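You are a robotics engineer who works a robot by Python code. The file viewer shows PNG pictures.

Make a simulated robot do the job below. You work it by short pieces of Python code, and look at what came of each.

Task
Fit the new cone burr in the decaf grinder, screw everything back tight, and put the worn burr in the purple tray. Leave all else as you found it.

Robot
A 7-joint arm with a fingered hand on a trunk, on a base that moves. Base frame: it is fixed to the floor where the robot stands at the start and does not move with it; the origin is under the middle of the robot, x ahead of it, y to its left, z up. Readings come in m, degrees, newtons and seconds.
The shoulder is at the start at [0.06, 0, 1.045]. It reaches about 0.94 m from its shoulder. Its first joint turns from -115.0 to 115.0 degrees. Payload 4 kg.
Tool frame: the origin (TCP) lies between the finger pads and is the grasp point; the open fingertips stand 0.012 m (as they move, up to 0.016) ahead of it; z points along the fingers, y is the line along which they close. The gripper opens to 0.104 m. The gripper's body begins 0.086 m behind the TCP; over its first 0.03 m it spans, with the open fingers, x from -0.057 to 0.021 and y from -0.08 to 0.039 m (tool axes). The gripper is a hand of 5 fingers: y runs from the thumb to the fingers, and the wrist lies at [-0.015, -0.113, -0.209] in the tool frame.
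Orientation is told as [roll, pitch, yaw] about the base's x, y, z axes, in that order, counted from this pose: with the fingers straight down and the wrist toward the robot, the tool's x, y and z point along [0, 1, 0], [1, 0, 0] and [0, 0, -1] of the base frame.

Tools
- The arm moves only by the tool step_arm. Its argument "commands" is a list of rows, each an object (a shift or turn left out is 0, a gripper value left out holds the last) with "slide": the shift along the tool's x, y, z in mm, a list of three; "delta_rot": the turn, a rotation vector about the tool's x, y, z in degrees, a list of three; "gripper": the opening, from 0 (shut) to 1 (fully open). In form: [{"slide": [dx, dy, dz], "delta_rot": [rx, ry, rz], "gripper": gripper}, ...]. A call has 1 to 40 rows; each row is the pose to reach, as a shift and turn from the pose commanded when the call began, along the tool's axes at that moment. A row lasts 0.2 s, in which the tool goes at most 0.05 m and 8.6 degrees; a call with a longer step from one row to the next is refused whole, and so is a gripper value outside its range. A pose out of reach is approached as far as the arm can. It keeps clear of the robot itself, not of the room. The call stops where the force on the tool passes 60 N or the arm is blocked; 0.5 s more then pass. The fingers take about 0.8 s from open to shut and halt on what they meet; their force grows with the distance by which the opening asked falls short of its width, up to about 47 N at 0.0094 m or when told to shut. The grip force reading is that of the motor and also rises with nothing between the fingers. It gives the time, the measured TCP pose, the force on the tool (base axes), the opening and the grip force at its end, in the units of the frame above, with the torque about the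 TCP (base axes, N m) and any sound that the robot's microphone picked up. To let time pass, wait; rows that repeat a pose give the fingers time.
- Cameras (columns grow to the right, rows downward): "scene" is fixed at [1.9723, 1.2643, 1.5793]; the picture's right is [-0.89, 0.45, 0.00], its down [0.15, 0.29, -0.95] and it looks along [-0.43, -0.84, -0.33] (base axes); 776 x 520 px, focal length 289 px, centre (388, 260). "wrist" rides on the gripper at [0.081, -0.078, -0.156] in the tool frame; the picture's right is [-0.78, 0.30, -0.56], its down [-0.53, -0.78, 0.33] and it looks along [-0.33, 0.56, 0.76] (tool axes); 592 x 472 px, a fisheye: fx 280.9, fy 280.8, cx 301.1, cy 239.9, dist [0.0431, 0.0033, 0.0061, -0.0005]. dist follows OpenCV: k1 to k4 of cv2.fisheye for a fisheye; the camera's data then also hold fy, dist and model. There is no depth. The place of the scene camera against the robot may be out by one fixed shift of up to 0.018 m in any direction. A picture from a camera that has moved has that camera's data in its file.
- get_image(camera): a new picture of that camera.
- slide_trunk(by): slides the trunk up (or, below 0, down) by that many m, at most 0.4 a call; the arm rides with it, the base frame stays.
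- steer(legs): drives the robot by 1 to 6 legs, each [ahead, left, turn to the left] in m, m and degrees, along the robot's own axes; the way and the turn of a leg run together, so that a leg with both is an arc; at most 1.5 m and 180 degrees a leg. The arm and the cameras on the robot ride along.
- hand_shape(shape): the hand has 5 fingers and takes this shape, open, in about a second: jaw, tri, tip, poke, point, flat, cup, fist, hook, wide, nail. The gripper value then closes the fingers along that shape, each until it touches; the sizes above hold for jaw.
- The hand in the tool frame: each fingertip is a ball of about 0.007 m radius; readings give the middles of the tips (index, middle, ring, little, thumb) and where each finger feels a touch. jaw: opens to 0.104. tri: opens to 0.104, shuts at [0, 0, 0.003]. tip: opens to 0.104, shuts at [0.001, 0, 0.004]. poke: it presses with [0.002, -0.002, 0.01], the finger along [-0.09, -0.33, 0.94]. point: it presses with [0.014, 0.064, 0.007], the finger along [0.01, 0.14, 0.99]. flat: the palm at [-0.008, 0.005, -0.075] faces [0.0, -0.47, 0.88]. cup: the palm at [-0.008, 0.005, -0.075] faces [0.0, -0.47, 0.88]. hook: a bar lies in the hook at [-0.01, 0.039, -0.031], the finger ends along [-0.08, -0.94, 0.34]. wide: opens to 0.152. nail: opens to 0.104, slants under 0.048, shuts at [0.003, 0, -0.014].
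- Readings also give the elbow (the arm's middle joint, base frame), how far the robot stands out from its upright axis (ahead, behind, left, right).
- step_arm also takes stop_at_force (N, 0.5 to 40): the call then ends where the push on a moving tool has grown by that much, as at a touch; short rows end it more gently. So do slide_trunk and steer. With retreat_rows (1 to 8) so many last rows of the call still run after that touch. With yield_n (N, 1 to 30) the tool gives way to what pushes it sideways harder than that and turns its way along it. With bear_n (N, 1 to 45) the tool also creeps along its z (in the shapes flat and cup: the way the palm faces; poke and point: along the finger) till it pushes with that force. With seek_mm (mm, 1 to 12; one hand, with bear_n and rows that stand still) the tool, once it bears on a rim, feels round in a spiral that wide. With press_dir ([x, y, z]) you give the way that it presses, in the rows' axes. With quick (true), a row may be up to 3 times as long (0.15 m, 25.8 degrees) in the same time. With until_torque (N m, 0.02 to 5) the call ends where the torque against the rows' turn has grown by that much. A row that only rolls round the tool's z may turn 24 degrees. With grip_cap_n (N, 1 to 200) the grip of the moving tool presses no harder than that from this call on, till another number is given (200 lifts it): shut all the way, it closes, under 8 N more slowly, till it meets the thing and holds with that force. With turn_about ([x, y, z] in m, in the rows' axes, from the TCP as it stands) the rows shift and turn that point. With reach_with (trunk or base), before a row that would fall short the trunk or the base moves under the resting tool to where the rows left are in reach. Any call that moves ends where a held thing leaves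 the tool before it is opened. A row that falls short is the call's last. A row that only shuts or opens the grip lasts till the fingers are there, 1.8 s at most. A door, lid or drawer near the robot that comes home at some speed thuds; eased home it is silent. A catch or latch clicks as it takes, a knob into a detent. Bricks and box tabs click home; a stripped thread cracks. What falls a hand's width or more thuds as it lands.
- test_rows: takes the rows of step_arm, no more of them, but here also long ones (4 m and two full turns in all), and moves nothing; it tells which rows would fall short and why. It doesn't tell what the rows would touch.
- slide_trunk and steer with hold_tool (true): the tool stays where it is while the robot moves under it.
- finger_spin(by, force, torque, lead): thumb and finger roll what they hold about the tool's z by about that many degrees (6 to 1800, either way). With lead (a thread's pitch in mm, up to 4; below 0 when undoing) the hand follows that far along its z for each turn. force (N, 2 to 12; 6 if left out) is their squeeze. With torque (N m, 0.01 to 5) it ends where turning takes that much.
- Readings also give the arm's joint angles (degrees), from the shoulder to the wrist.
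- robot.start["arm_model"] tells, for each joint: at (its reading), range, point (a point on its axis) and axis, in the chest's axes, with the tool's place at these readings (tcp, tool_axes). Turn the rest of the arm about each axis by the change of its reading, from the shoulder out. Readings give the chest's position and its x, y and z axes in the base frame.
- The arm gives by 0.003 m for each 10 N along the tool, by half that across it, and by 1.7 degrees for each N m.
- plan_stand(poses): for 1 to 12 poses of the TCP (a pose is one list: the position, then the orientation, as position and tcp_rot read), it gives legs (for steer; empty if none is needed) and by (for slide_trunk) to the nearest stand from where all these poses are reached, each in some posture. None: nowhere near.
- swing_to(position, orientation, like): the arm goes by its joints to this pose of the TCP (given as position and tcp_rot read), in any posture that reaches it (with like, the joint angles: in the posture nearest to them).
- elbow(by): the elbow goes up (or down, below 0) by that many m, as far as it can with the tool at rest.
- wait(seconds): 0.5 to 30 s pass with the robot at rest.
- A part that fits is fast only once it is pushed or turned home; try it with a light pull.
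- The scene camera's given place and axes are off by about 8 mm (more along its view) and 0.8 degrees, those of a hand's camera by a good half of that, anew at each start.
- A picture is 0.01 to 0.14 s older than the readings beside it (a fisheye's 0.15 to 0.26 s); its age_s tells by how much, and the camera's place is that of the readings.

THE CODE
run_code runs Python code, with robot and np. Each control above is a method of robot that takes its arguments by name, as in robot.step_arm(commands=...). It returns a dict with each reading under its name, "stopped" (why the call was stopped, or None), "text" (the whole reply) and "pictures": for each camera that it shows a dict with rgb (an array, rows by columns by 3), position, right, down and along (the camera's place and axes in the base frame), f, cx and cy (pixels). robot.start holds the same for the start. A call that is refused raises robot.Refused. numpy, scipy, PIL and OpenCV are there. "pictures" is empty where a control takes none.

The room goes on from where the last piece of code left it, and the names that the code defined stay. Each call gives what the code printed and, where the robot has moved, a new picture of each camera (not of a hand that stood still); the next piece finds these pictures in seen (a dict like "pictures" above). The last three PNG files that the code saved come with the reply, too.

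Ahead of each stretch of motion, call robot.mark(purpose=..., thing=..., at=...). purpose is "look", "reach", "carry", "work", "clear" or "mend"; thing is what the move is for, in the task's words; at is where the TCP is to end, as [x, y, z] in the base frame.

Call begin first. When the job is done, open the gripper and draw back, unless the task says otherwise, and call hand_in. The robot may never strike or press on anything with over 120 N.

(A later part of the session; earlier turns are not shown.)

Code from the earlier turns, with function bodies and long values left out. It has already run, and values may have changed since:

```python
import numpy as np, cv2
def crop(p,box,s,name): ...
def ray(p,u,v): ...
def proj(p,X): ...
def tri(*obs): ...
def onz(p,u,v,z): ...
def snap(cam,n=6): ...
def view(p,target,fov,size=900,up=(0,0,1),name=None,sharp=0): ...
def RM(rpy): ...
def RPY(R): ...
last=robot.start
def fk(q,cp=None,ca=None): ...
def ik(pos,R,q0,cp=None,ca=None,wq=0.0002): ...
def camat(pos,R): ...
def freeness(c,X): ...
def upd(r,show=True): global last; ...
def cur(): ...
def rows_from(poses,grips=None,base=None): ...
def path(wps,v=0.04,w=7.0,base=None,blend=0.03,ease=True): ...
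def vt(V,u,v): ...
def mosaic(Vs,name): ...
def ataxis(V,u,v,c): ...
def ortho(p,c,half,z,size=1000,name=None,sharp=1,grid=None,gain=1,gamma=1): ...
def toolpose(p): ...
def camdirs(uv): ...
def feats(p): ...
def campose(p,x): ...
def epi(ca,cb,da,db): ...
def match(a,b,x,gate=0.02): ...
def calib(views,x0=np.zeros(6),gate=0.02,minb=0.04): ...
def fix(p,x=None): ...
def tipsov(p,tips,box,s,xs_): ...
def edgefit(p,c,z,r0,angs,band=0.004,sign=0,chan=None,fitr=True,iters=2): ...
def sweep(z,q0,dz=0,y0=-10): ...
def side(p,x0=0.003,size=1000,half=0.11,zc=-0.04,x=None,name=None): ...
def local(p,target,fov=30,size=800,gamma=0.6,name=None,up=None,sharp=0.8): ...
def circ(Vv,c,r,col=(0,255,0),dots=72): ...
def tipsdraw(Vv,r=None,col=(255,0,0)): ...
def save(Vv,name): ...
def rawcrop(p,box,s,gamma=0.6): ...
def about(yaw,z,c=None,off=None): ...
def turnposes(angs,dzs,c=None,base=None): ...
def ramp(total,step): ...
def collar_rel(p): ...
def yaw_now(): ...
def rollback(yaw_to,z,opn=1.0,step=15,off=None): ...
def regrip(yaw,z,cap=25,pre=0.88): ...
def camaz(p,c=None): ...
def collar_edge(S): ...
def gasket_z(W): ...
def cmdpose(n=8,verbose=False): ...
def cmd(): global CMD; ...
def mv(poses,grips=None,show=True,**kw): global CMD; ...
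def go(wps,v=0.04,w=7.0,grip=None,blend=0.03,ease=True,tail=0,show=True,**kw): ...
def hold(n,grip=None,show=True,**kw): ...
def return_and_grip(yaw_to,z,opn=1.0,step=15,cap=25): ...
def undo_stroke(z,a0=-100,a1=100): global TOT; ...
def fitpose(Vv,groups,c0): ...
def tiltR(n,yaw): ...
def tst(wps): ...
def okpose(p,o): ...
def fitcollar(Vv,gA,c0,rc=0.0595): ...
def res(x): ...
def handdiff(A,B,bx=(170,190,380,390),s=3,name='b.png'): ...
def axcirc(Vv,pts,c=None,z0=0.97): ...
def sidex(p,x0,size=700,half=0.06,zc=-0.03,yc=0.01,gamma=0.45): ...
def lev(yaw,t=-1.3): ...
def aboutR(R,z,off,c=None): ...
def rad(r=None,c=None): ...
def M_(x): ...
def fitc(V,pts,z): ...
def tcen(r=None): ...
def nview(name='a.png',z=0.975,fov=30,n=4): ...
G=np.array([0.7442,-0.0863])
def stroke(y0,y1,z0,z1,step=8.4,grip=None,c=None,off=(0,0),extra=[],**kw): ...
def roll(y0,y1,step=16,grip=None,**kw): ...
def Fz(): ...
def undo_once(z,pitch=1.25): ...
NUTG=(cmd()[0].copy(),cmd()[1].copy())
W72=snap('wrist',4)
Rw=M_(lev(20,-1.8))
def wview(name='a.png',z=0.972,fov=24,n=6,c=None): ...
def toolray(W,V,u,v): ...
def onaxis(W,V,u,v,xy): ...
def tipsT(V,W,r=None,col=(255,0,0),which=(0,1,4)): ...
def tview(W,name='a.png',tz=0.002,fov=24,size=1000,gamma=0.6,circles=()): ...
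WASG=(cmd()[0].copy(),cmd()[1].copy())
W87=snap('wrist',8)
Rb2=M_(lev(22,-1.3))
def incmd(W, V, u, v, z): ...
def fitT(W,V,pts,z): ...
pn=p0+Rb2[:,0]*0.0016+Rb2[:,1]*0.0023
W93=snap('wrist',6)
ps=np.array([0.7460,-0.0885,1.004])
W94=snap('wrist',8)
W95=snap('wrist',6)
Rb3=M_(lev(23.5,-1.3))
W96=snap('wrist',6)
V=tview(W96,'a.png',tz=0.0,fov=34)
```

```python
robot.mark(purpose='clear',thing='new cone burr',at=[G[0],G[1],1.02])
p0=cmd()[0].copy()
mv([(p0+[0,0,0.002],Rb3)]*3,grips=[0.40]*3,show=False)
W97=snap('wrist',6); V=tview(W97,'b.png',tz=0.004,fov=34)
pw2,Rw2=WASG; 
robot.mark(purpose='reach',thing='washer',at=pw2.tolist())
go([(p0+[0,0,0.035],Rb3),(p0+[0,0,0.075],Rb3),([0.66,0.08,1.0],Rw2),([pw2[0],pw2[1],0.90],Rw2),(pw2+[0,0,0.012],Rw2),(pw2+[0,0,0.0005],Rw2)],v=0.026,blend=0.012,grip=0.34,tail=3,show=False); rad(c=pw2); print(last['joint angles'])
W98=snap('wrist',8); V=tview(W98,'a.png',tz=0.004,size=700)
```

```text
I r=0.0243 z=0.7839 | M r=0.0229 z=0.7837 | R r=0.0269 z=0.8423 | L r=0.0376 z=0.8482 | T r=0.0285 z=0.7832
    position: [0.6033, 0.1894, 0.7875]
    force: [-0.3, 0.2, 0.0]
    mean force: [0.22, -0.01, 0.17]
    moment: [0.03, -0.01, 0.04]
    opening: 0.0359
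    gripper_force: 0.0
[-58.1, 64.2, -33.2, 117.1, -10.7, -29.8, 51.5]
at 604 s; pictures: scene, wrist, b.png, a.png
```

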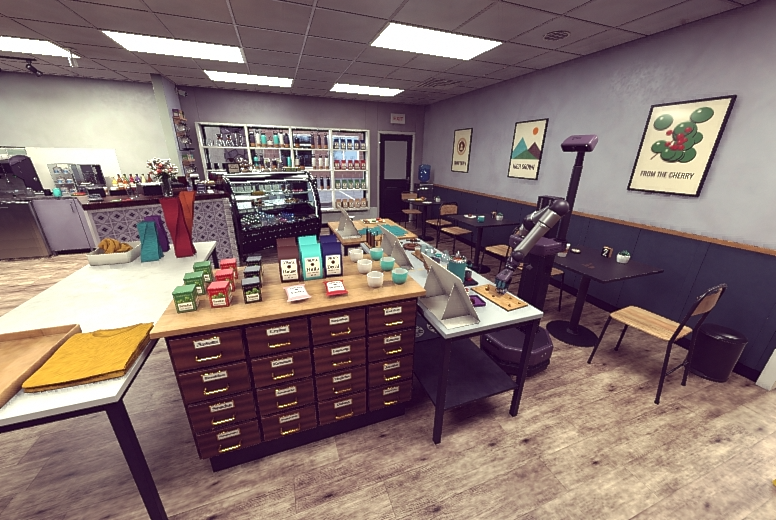

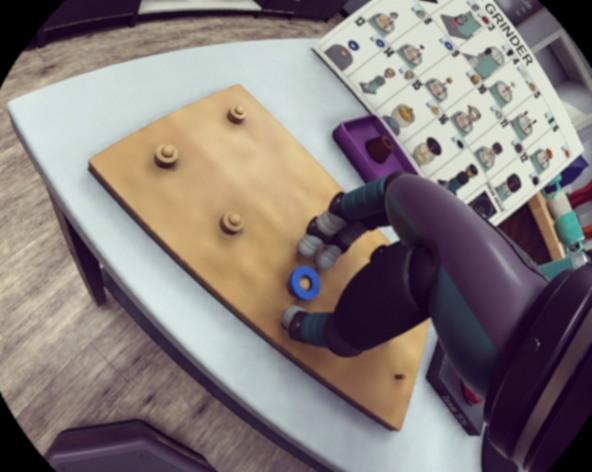

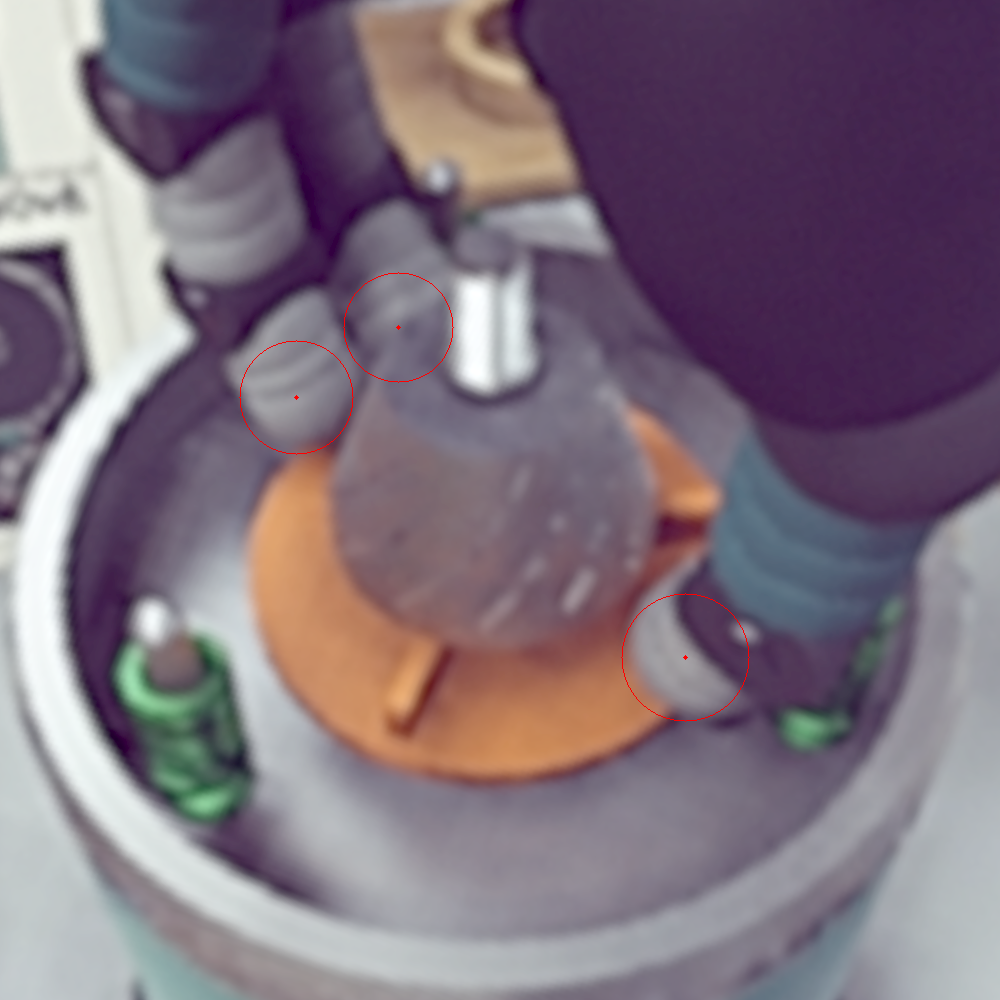

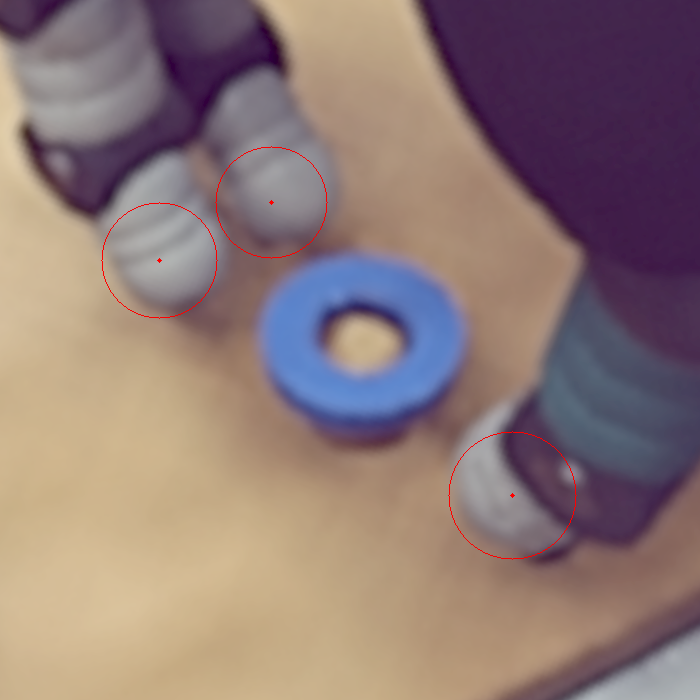

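```python
pw2=pw2+[0,0,0.0005]
hold(2,grip=0.0,grip_cap_n=4,show=False); rad(c=pw2); print(last['fingertips'])
robot.mark(purpose='carry',thing='washer',at=[G[0],G[1],0.977])
mv([(pw2+[0,0,z],Rw2) for z in (0.002,0.006,0.011,0.016)],show=False); rad(c=pw2); print(last['stopped'])
W99=snap('wrist',6); V=tview(W99,'b.png',tz=0.004,size=700)
if last['stopped'] is None and tcen() is not None and len(tcen())==3:
    ps=np.array([0.7448,-0.0864,1.001])
    go([(pw2+[0,0,0.07],Rw2),([0.63,0.14,0.97],Rw2),([0.72,-0.04,1.04],Rw),([ps[0],ps[1],1.025],Rw),(ps,Rw)],v=0.028,blend=0.022,tail=3,show=False); rad(); print(last['stopped'])
    W100=snap('wrist',8); V=tview(W100,'a.png',tz=0.008)
```

```text
I r=0.0160 z=0.7843 | M r=0.0133 z=0.7841 | R r=0.0270 z=0.8467 | L r=0.0372 z=0.8536 | T r=0.0193 z=0.7834
    position: [0.6032, 0.1893, 0.7875]
    force: [-0.1, 0.6, 0.2]
    mean force: [0.15, -0.03, 0.11]
    moment: [0.02, 0.0, 0.01]
    opening: 0.0138
    gripper_force: 2.2
    touch: [[0.0051, 0.0107, 0.0044], [-0.0056, 0.0092, 0.0036], -, -, [-0.0002, -0.0111, 0.003]]
[[0.0087, 0.0157, 0.0037], [-0.0093, 0.012, 0.0038], [-0.0248, -0.0068, -0.0594], [-0.0352, -0.0082, -0.0663], [-0.0001, -0.017, 0.0035]]
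I r=0.0174 z=0.7969 | M r=0.0148 z=0.7972 | R r=0.0253 z=0.8599 | L r=0.0355 z=0.8663 | T r=0.0167 z=0.7965
    position: [0.6056, 0.1906, 0.8006]
    force: [0.1, 0.9, 0.1]
    moment: [0.01, -0.01, 0.03]
    opening: 0.0138
    gripper_force: 3.0
    touch: [[0.0053, 0.0108, 0.0044], [-0.0055, 0.0091, 0.0039], -, -, [-0.0001, -0.0109, 0.0035]]
None
I r=0.0196 z=0.9979 | M r=0.0158 z=0.9979 | R r=0.0238 z=1.0630 | L r=0.0358 z=1.0679 | T r=0.0140 z=0.9971
    position: [0.7452, -0.0846, 1.0013]
    force: [-0.1, -0.3, -0.4]
    mean force: [0.02, -0.03, -0.11]
    moment: [0.02, 0.02, 0.01]
    opening: 0.0145
    gripper_force: 4.4
    touch: [[0.0059, 0.0113, 0.0041], [-0.0042, 0.0086, 0.0036], -, -, [0.0001, -0.0101, 0.0032]]
None
at 612 s; pictures: scene, wrist, b.png, a.png
```

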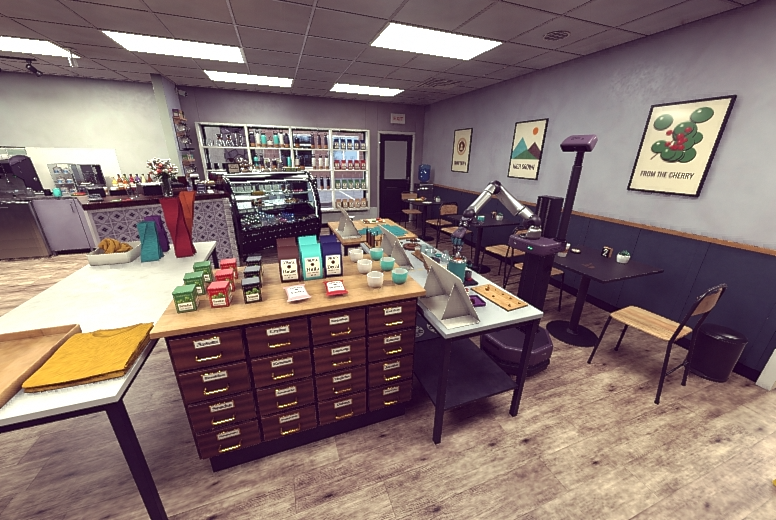

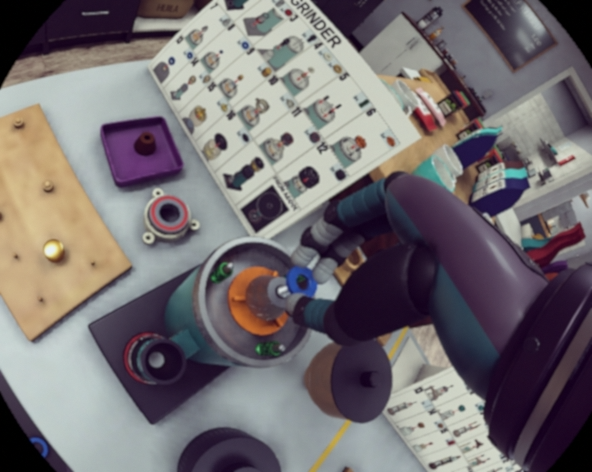

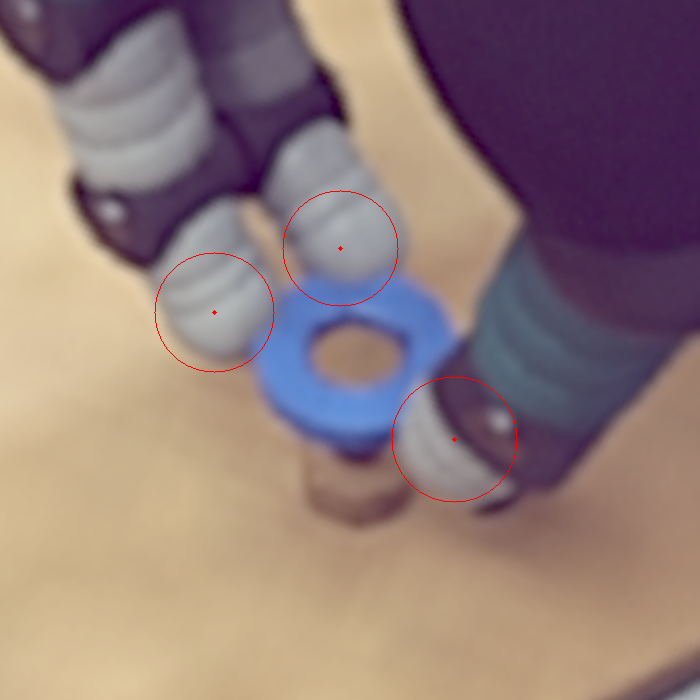

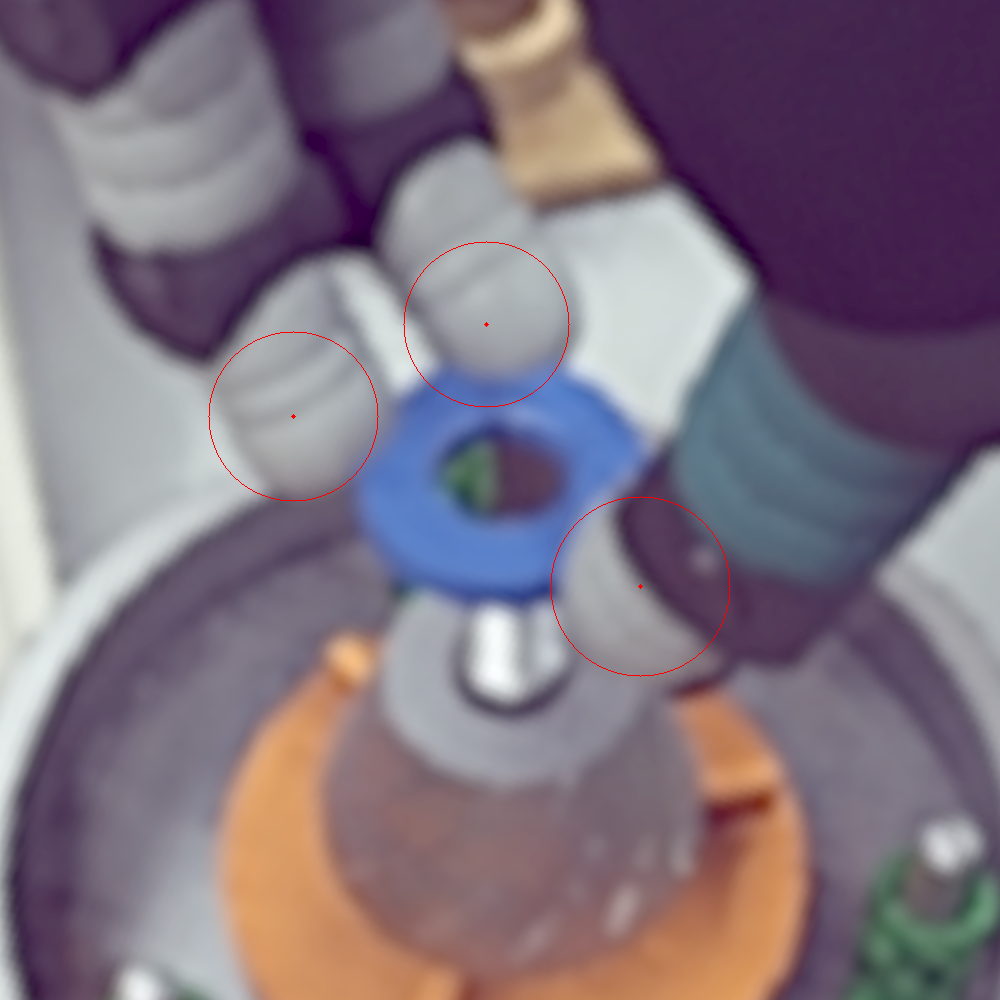

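```python
ps=np.array([0.7456,-0.0882,0.999])
mv([(ps,Rw)],show=False)
go([([ps[0],ps[1],0.9765],Rw)],v=0.002,ease=False,stop_at_force=1.8,show=False); rad(); print(last['stopped'],cmd()[0])
W101=snap('wrist',8); V=tview(W101,'a.png',tz=0.002)
```

```text
I r=0.0164 z=0.9750 | M r=0.0161 z=0.9750 | R r=0.0273 z=1.0401 | L r=0.0406 z=1.0463 | T r=0.0179 z=0.9755
    position: [0.7444, -0.0882, 0.9784]
    force: [-0.1, -0.1, 0.8]
    moment: [-0.01, 0.01, -0.01]
    opening: 0.0136
    gripper_force: 4.2
    touch: [[0.0056, 0.0112, 0.0042], [-0.005, 0.009, 0.0039], -, -, [0.0, -0.0102, 0.0041]]
    stopped in row 12: the force on the tool changed by as much as was asked; the commanded pose now lies on the row's line, as far along as the tool got
stopped in row 12: the force on the tool changed by as much as was asked; the commanded pose now lies on the row's line, as far along as the tool got [ 0.7455 -0.0881  0.9781]
at 616 s; pictures: scene, wrist, a.png
```

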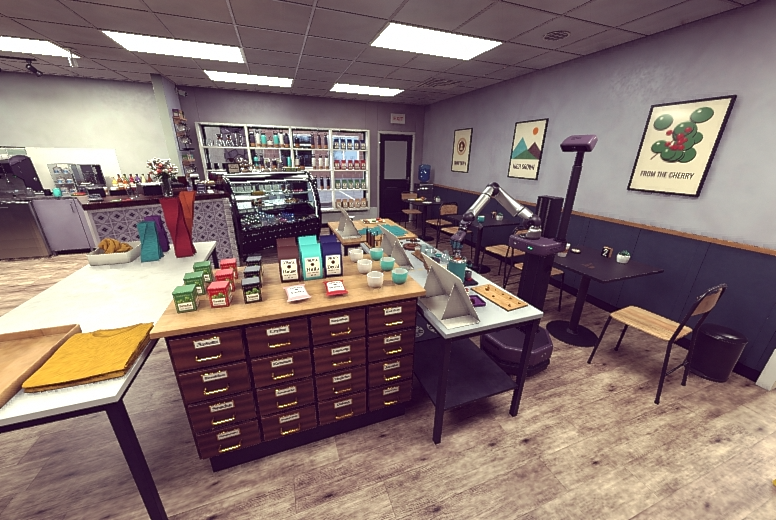

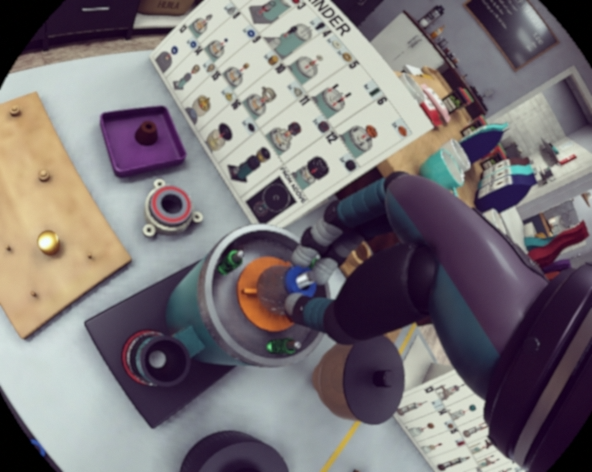

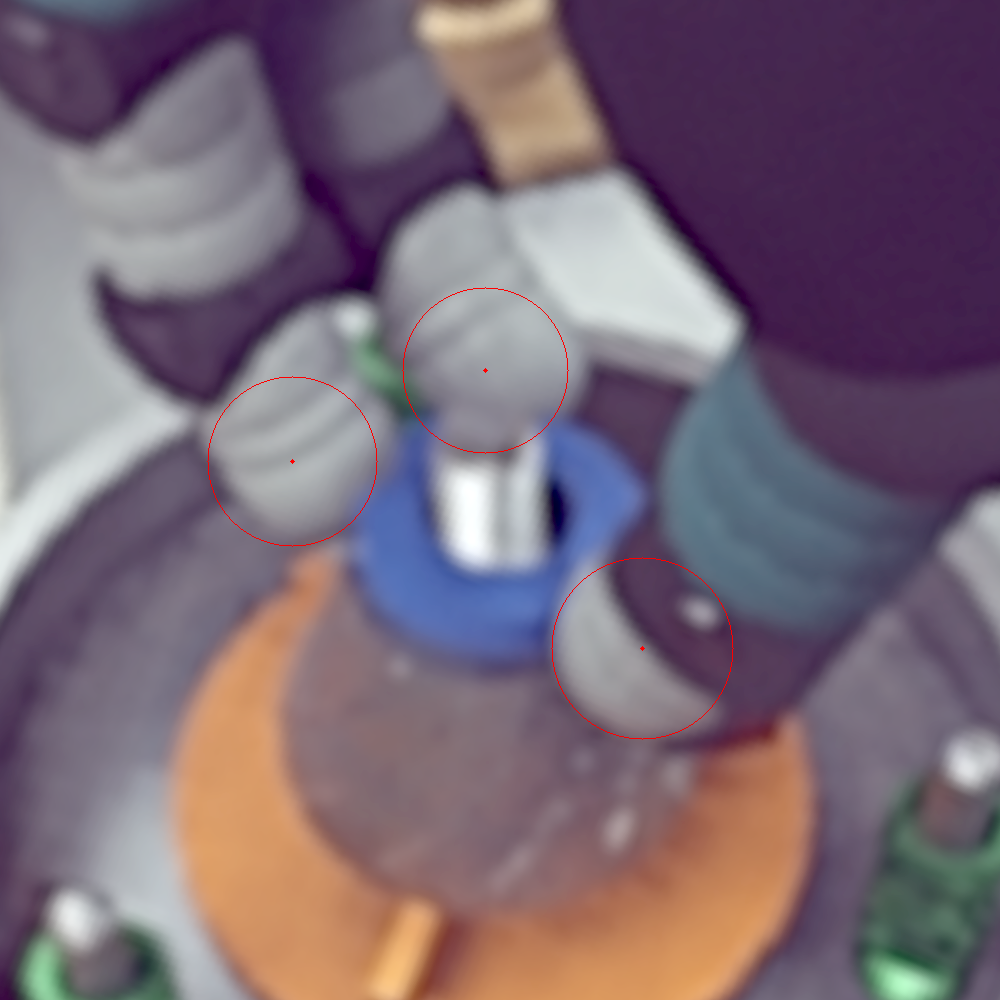

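```python
robot.mark(purpose='clear',thing='washer',at=[G[0],G[1],1.02])
p0=cmd()[0].copy()
hold(3,grip=0.35,show=False)
W102=snap('wrist',6); V=tview(W102,'b.png',tz=0.002,size=800)
pn,Rn=NUTG; pn=pn+[0,0,0.0012]
robot.mark(purpose='reach',thing='cap nut of the cone burr',at=pn.tolist())
go([(p0+[0,0,0.025],Rw),(p0+[0,0,0.055],Rw),([0.675,0.06,1.0],Rn),([pn[0],pn[1],0.90],Rn),(pn+[0,0,0.025],Rn),(pn,Rn)],v=0.026,blend=0.012,grip=0.35,tail=3,show=False); rad(c=pn)
W103=snap('wrist',8); V=tview(W103,'a.png',tz=0.002,size=800); V=tview(W72,'c.png',tz=0.002,size=800)
```

```text
I r=0.0290 z=0.7813 | M r=0.0287 z=0.7814 | R r=0.0245 z=0.8411 | L r=0.0355 z=0.8471 | T r=0.0243 z=0.7814
    position: [0.648, 0.1026, 0.7853]
    force: [0.2, 0.2, -0.4]
    mean force: [-0.13, -0.06, -0.25]
    moment: [0.02, 0.0, 0.02]
    opening: 0.0345
    gripper_force: 0.0
at 623 s; pictures: scene, wrist, b.png, a.png, c.png
```

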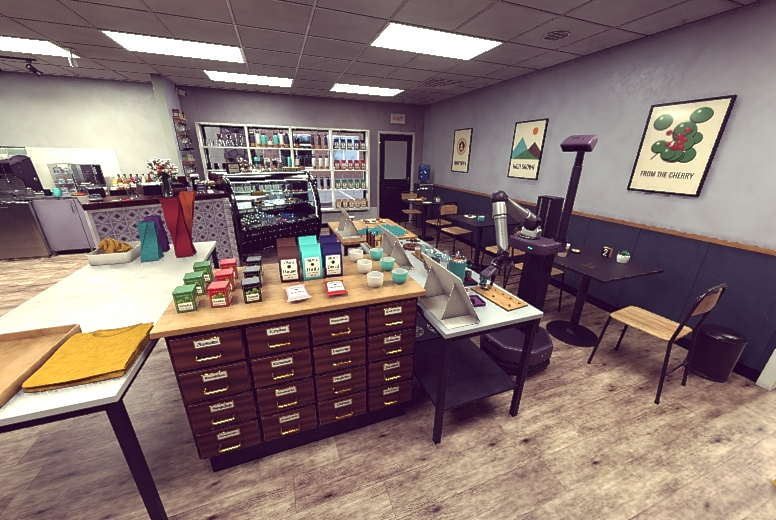

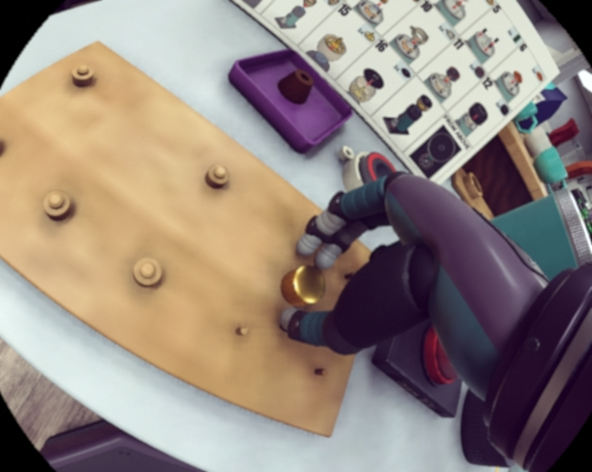

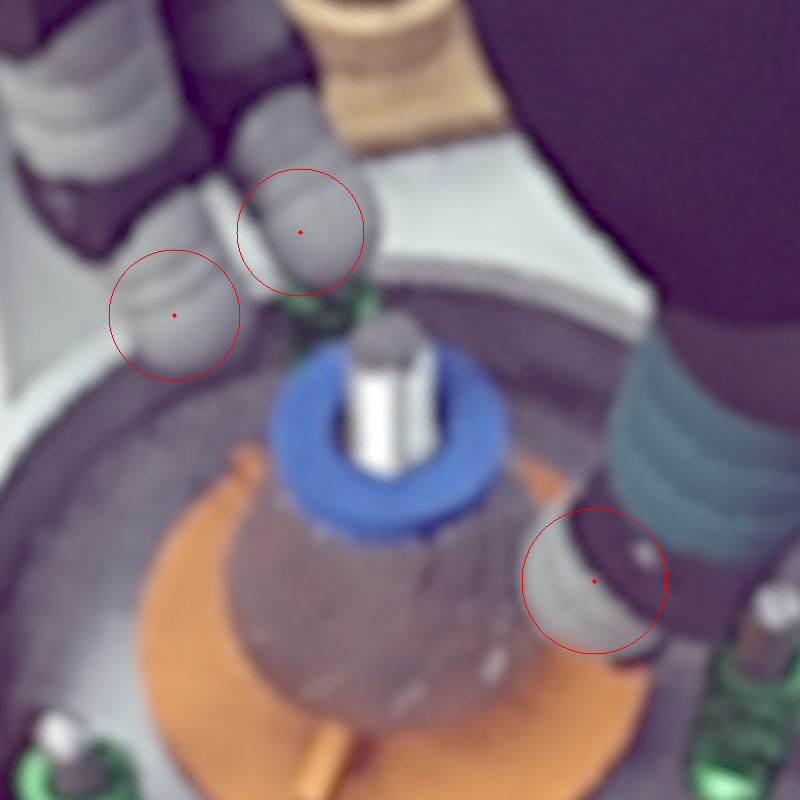

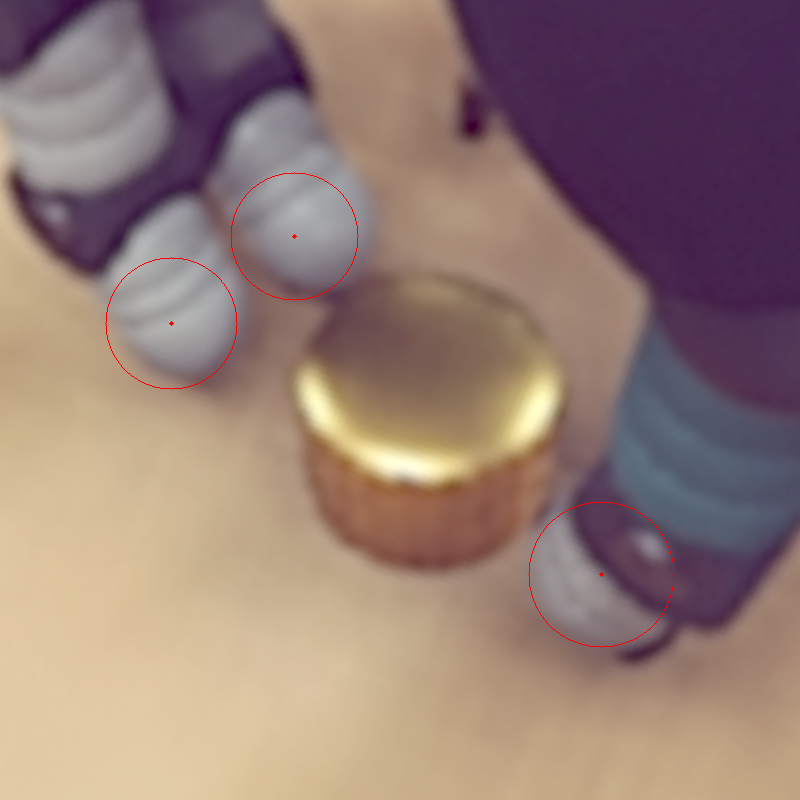

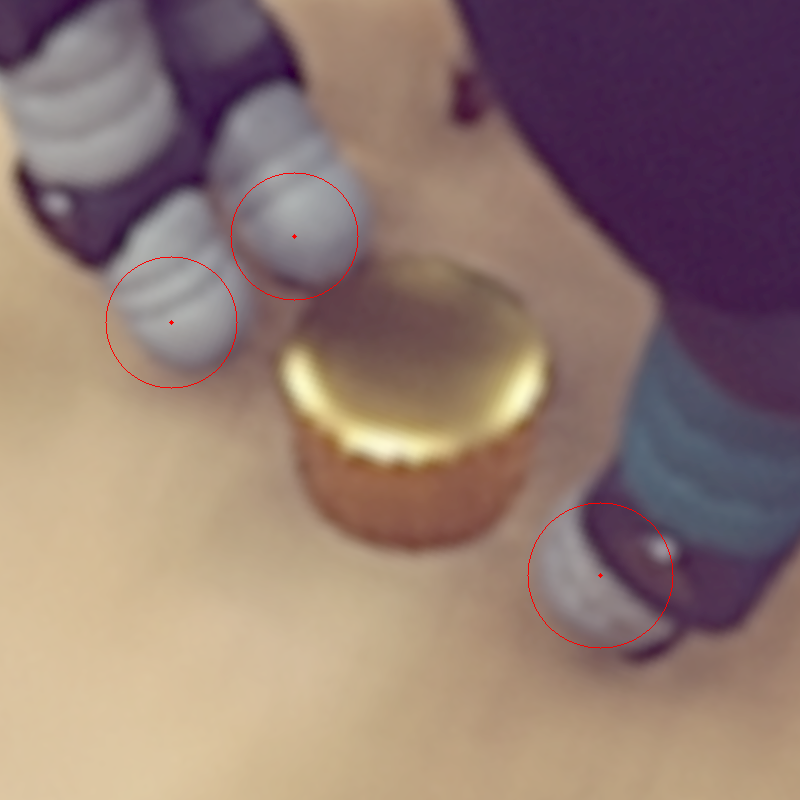

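```python
pn=pn+[-0.002,0,-0.0005]
mv([(pn,Rn),(pn,Rn)],grips=[0.33,0.30],show=False)
hold(2,grip=0.0,grip_cap_n=13,show=False); rad(c=pn); print(last['fingertips'])
robot.mark(purpose='carry',thing='cap nut of the cone burr',at=[G[0],G[1],0.991])
Rn2=M_(lev(20,0)); ps=np.array([0.7447,-0.0870,1.011])
go([(pn+[0,0,0.05],Rn),([0.655,0.085,0.98],Rn),([0.72,-0.04,1.05],Rn2),([ps[0],ps[1],1.035],Rn2),(ps,Rn2)],v=0.028,blend=0.02,tail=3,show=False); rad(); print(last['stopped'],last['joint angles'])
W104=snap('wrist',8); V=tview(W104,'a.png',tz=0.012)
```

```text
I r=0.0188 z=0.7804 | M r=0.0174 z=0.7803 | R r=0.0258 z=0.8427 | L r=0.0371 z=0.8484 | T r=0.0138 z=0.7814
    position: [0.6459, 0.1012, 0.7843]
    force: [0.8, -0.3, 0.3]
    mean force: [-0.19, -0.06, 0.44]
    moment: [0.0, 0.0, 0.05]
    opening: 0.015
    gripper_force: 9.8
    touch: [[0.0092, 0.01, 0.0038], [-0.0057, 0.0079, 0.0041], -, -, [0.0003, -0.0108, 0.0032]]
[[0.0089, 0.0145, 0.0039], [-0.009, 0.0119, 0.004], [-0.0248, -0.0072, -0.0583], [-0.0361, -0.0084, -0.064], [-0.0015, -0.0161, 0.0029]]
I r=0.0188 z=1.0080 | M r=0.0161 z=1.0099 | R r=0.0268 z=1.0787 | L r=0.0383 z=1.0850 | T r=0.0143 z=1.0106
    position: [0.7458, -0.0867, 1.0131]
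    force: [0.2, 0.2, -0.2]
    mean force: [-0.07, -0.17, -0.74]
    moment: [0.0, -0.02, -0.01]
    opening: 0.0135
    gripper_force: 12.7
    touch: [[0.0082, 0.0112, 0.0041], [-0.0059, 0.0073, 0.0031], -, -, [0.0009, -0.0107, 0.0033]]
None [58.5, 51.9, 63.2, 93.9, -46.8, 29.7, -4.7]
at 630 s; pictures: scene, wrist, a.png
```

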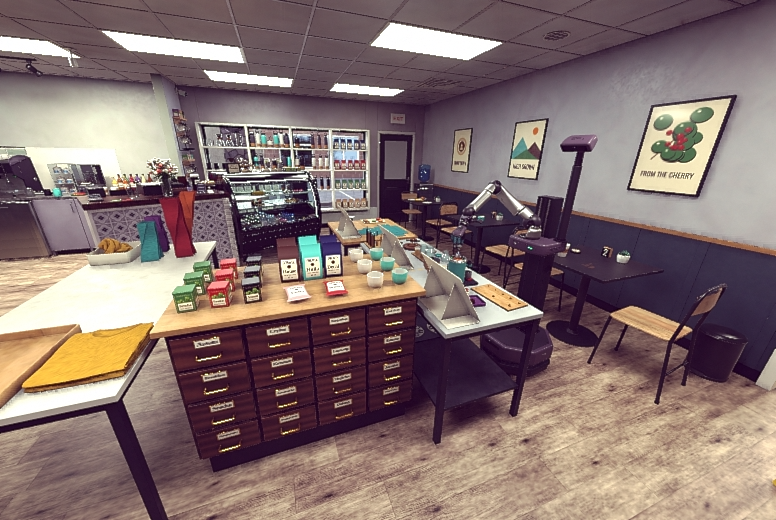

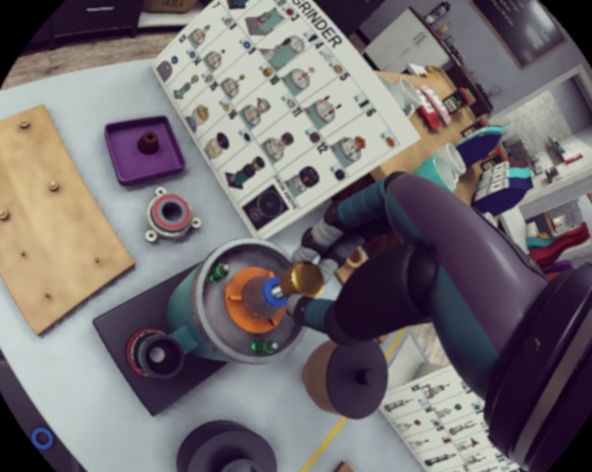

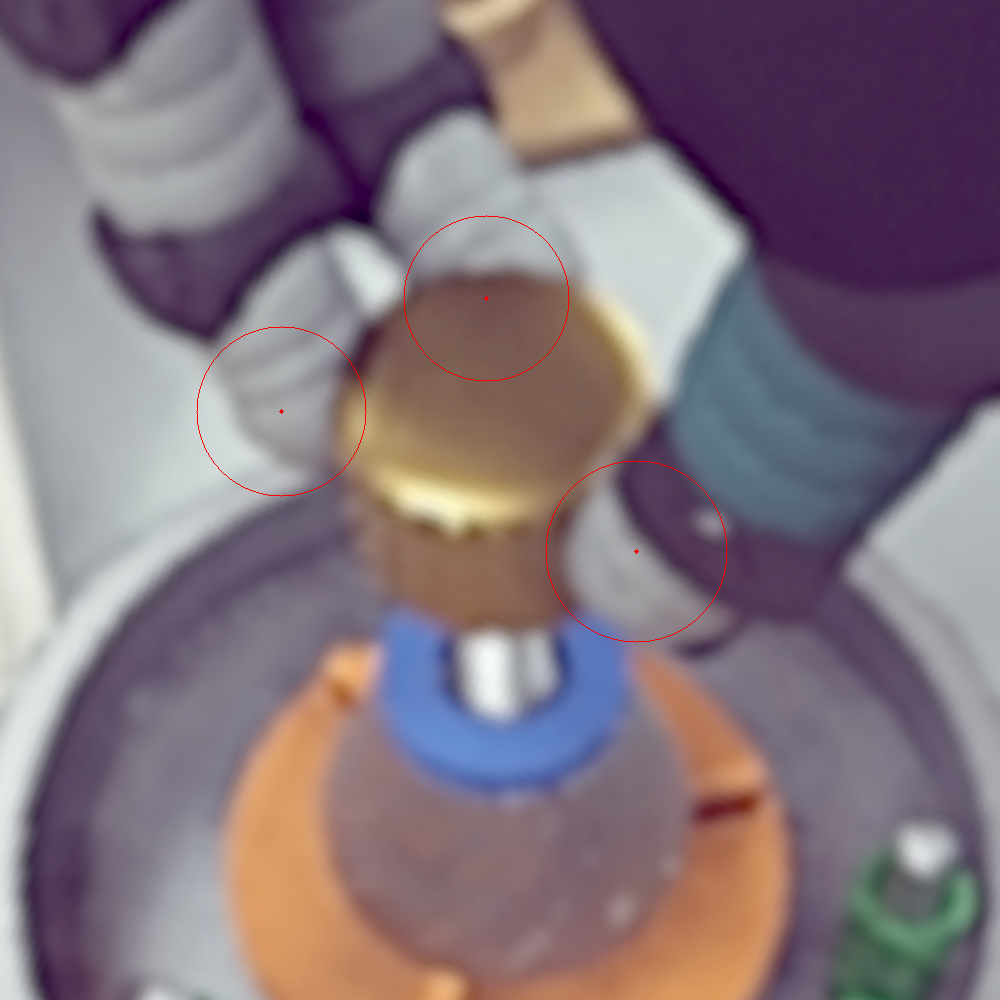

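```python
ps=np.array([0.7462,-0.0891,1.009])
mv([(ps,Rn2)],show=False)
go([([ps[0],ps[1],0.987],Rn2)],v=0.002,ease=False,stop_at_force=2.5,show=False); rad(); print(last['stopped'],cmd()[0])
W105=snap('wrist',8); V=tview(W105,'a.png',tz=0.006)
```

```text
I r=0.0163 z=0.9928 | M r=0.0161 z=0.9931 | R r=0.0292 z=1.0634 | L r=0.0408 z=1.0697 | T r=0.0163 z=0.9954
    position: [0.7449, -0.0893, 0.9979]
    force: [0.0, 2.8, -1.0]
    moment: [0.01, -0.01, -0.02]
    opening: 0.0134
    gripper_force: 13.0
    touch: [[0.0079, 0.0106, 0.0034], [-0.0066, 0.0072, 0.0031], -, -, [0.0017, -0.0107, 0.0034]]
    stopped in row 8: the force on the tool changed by as much as was asked; the commanded pose now lies on the row's line, as far along as the tool got
stopped in row 8: the force on the tool changed by as much as was asked; the commanded pose now lies on the row's line, as far along as the tool got [ 0.7462 -0.0891  0.9977]
at 633 s; pictures: scene, wrist, a.png
```

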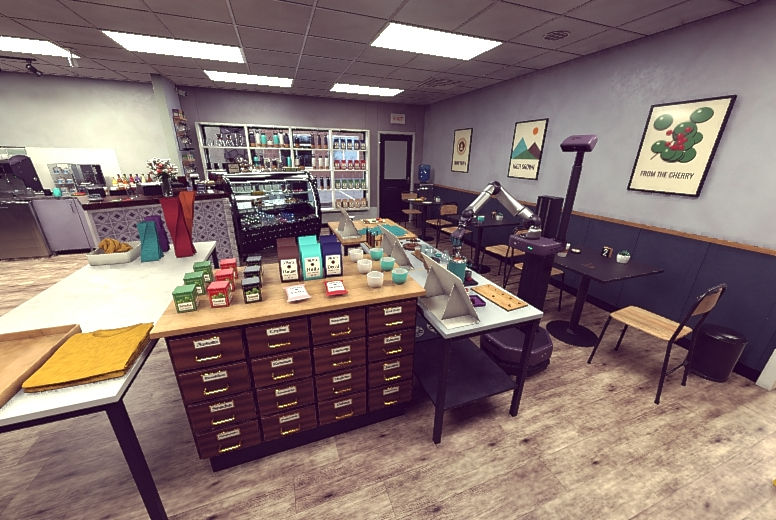

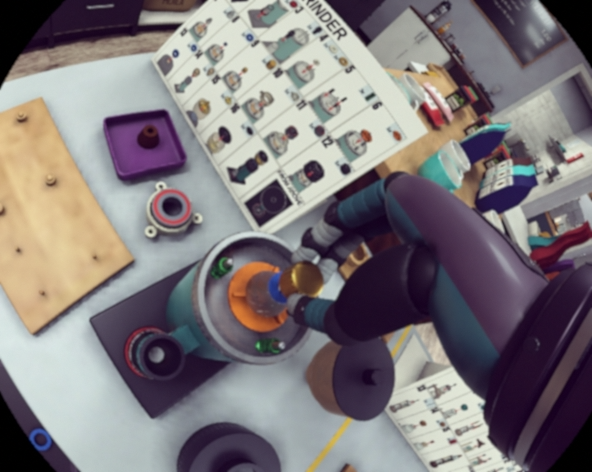

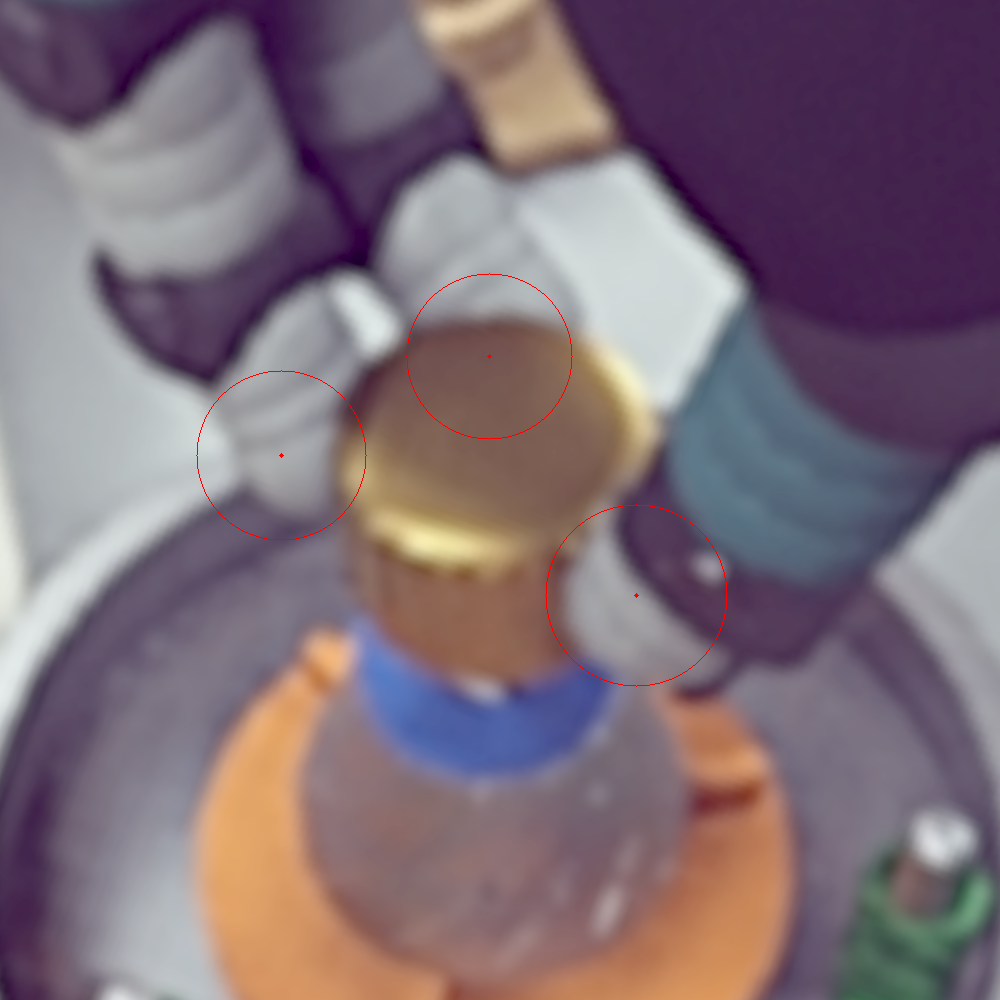

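```python
ps=np.array([0.7460,-0.0881,0.997])
mv([(ps,Rn2)],show=False)
go([([ps[0],ps[1],0.987],Rn2)],v=0.0015,ease=False,stop_at_force=3.0,show=False); rad(); print(last['stopped'],cmd()[0])
W106=snap('wrist',8); V=tview(W106,'a.png',tz=0.006)
```

```text
I r=0.0170 z=0.9875 | M r=0.0151 z=0.9879 | R r=0.0271 z=1.0574 | L r=0.0387 z=1.0637 | T r=0.0157 z=0.9888
    position: [0.7451, -0.0871, 0.9919]
    force: [0.5, 1.4, 0.1]
    moment: [0.01, 0.0, 0.03]
    opening: 0.0146
    gripper_force: 13.2
    touch: [[0.0084, 0.0102, 0.0038], [-0.0069, 0.0073, 0.0029], -, -, [-0.0002, -0.0109, 0.0024]]
    stopped in row 7: the force on the tool changed by as much as was asked; the commanded pose now lies on the row's line, as far along as the tool got
stopped in row 7: the force on the tool changed by as much as was asked; the commanded pose now lies on the row's line, as far along as the tool got [ 0.7459 -0.088   0.9905]
at 635 s; pictures: scene, wrist, a.png
```

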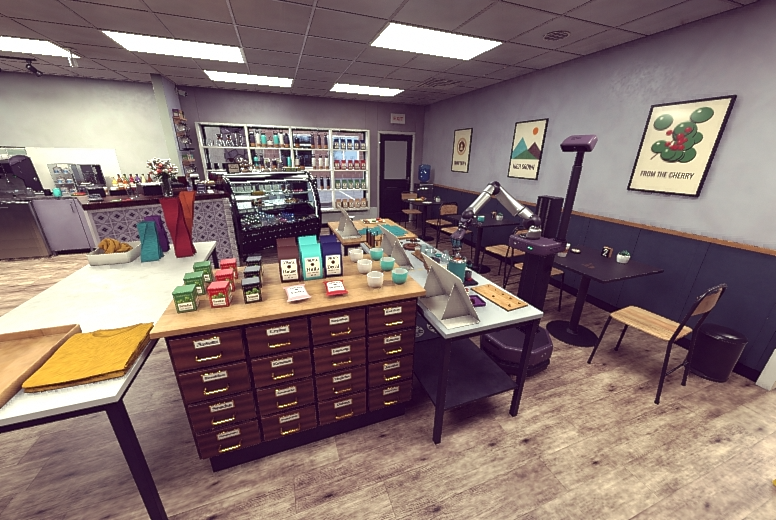

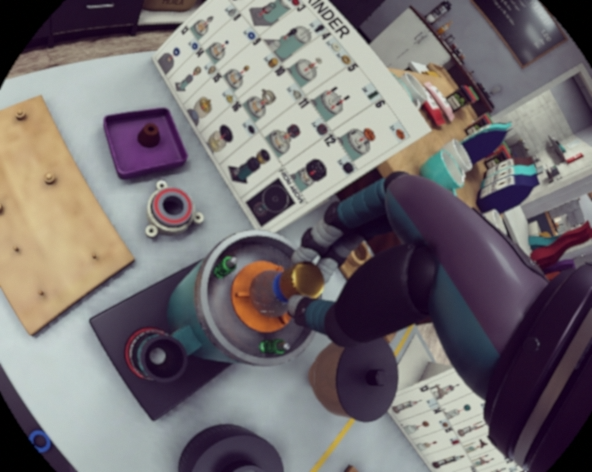

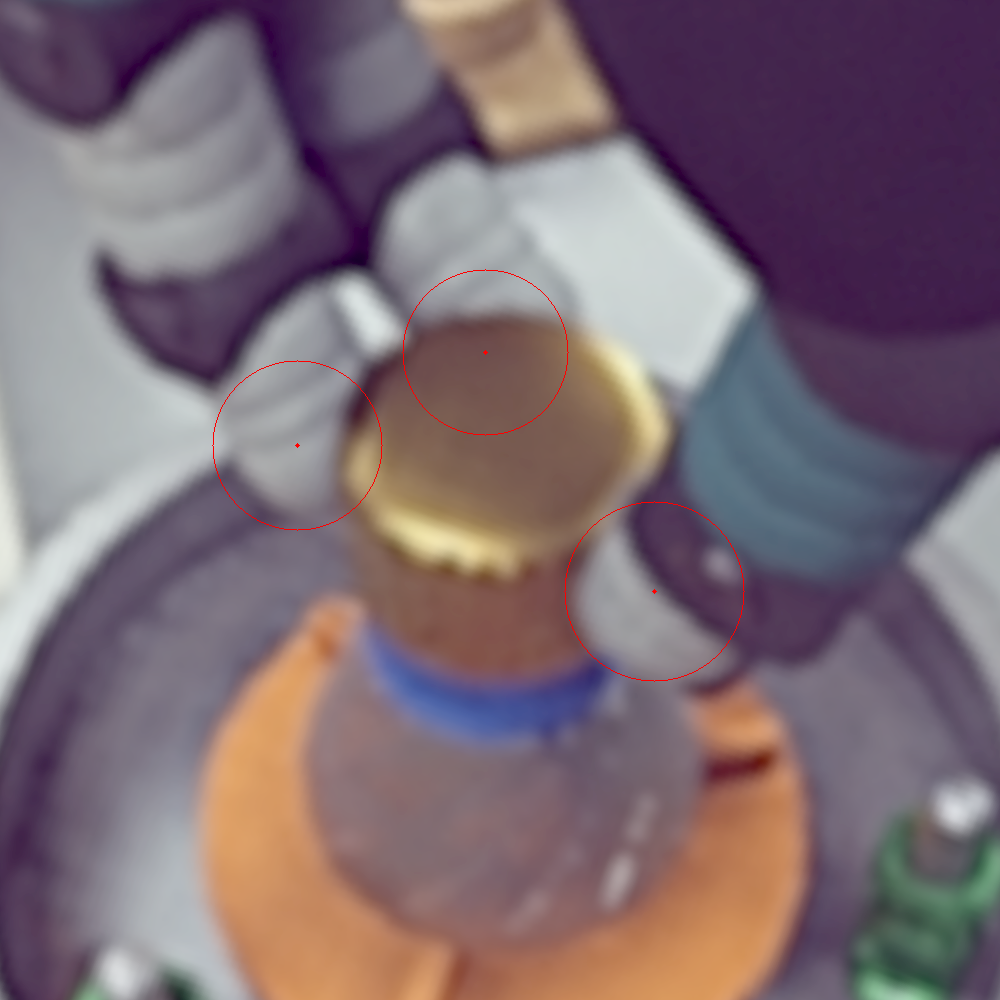

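```python
NC=np.array([0.7447,-0.0862])
robot.mark(purpose='work',thing='cap nut of the cone burr',at=[NC[0],NC[1],0.987])
stroke(20,-95,0.9893,0.9888,off=(0.0017,-0.0005),extra=[0,0],until_torque=0.3); rad(); print(last['stopped'],last['joint angles'])
p0,Rq=cmd()
mv([(p0+[0,0,z],Rq) for z in (0.002,0.004,0.004,0.004)],show=False); rad()
W107=snap('wrist',6); V=tview(W107,'a.png',tz=0.006)
```

```text
I r=0.0152 z=0.9886 | M r=0.0140 z=0.9877 | R r=0.0273 z=1.0571 | L r=0.0389 z=1.0633 | T r=0.0175 z=0.9885
    position: [0.7435, -0.0856, 0.9917]
    force: [-3.8, 2.6, 2.7]
    mean force: [-3.15, 2.96, 3.05]
    moment: [0.04, 0.04, 0.05]
    opening: 0.015
    gripper_force: 13.2
    touch: [[0.0069, 0.0085, 0.0037], [-0.0061, 0.0071, 0.0032], -, -, [-0.0002, -0.0117, 0.0034]]
None [-4.9, 45.5, -3.2, 77.3, -37.8, 67.7, 115.5]
I r=0.0153 z=0.9882 | M r=0.0145 z=0.9878 | R r=0.0275 z=1.0567 | L r=0.0390 z=1.0630 | T r=0.0172 z=0.9881
    position: [0.7431, -0.0859, 0.9913]
    force: [-3.7, 3.5, -3.3]
    mean force: [-3.52, 3.03, -2.24]
    moment: [0.02, 0.04, 0.04]
    opening: 0.015
    gripper_force: 13.3
    touch: [[0.0067, 0.0092, 0.0034], [-0.0066, 0.0074, 0.0031], -, -, [-0.0005, -0.0123, 0.0034]]
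at 640 s; pictures: scene, wrist, a.png
```

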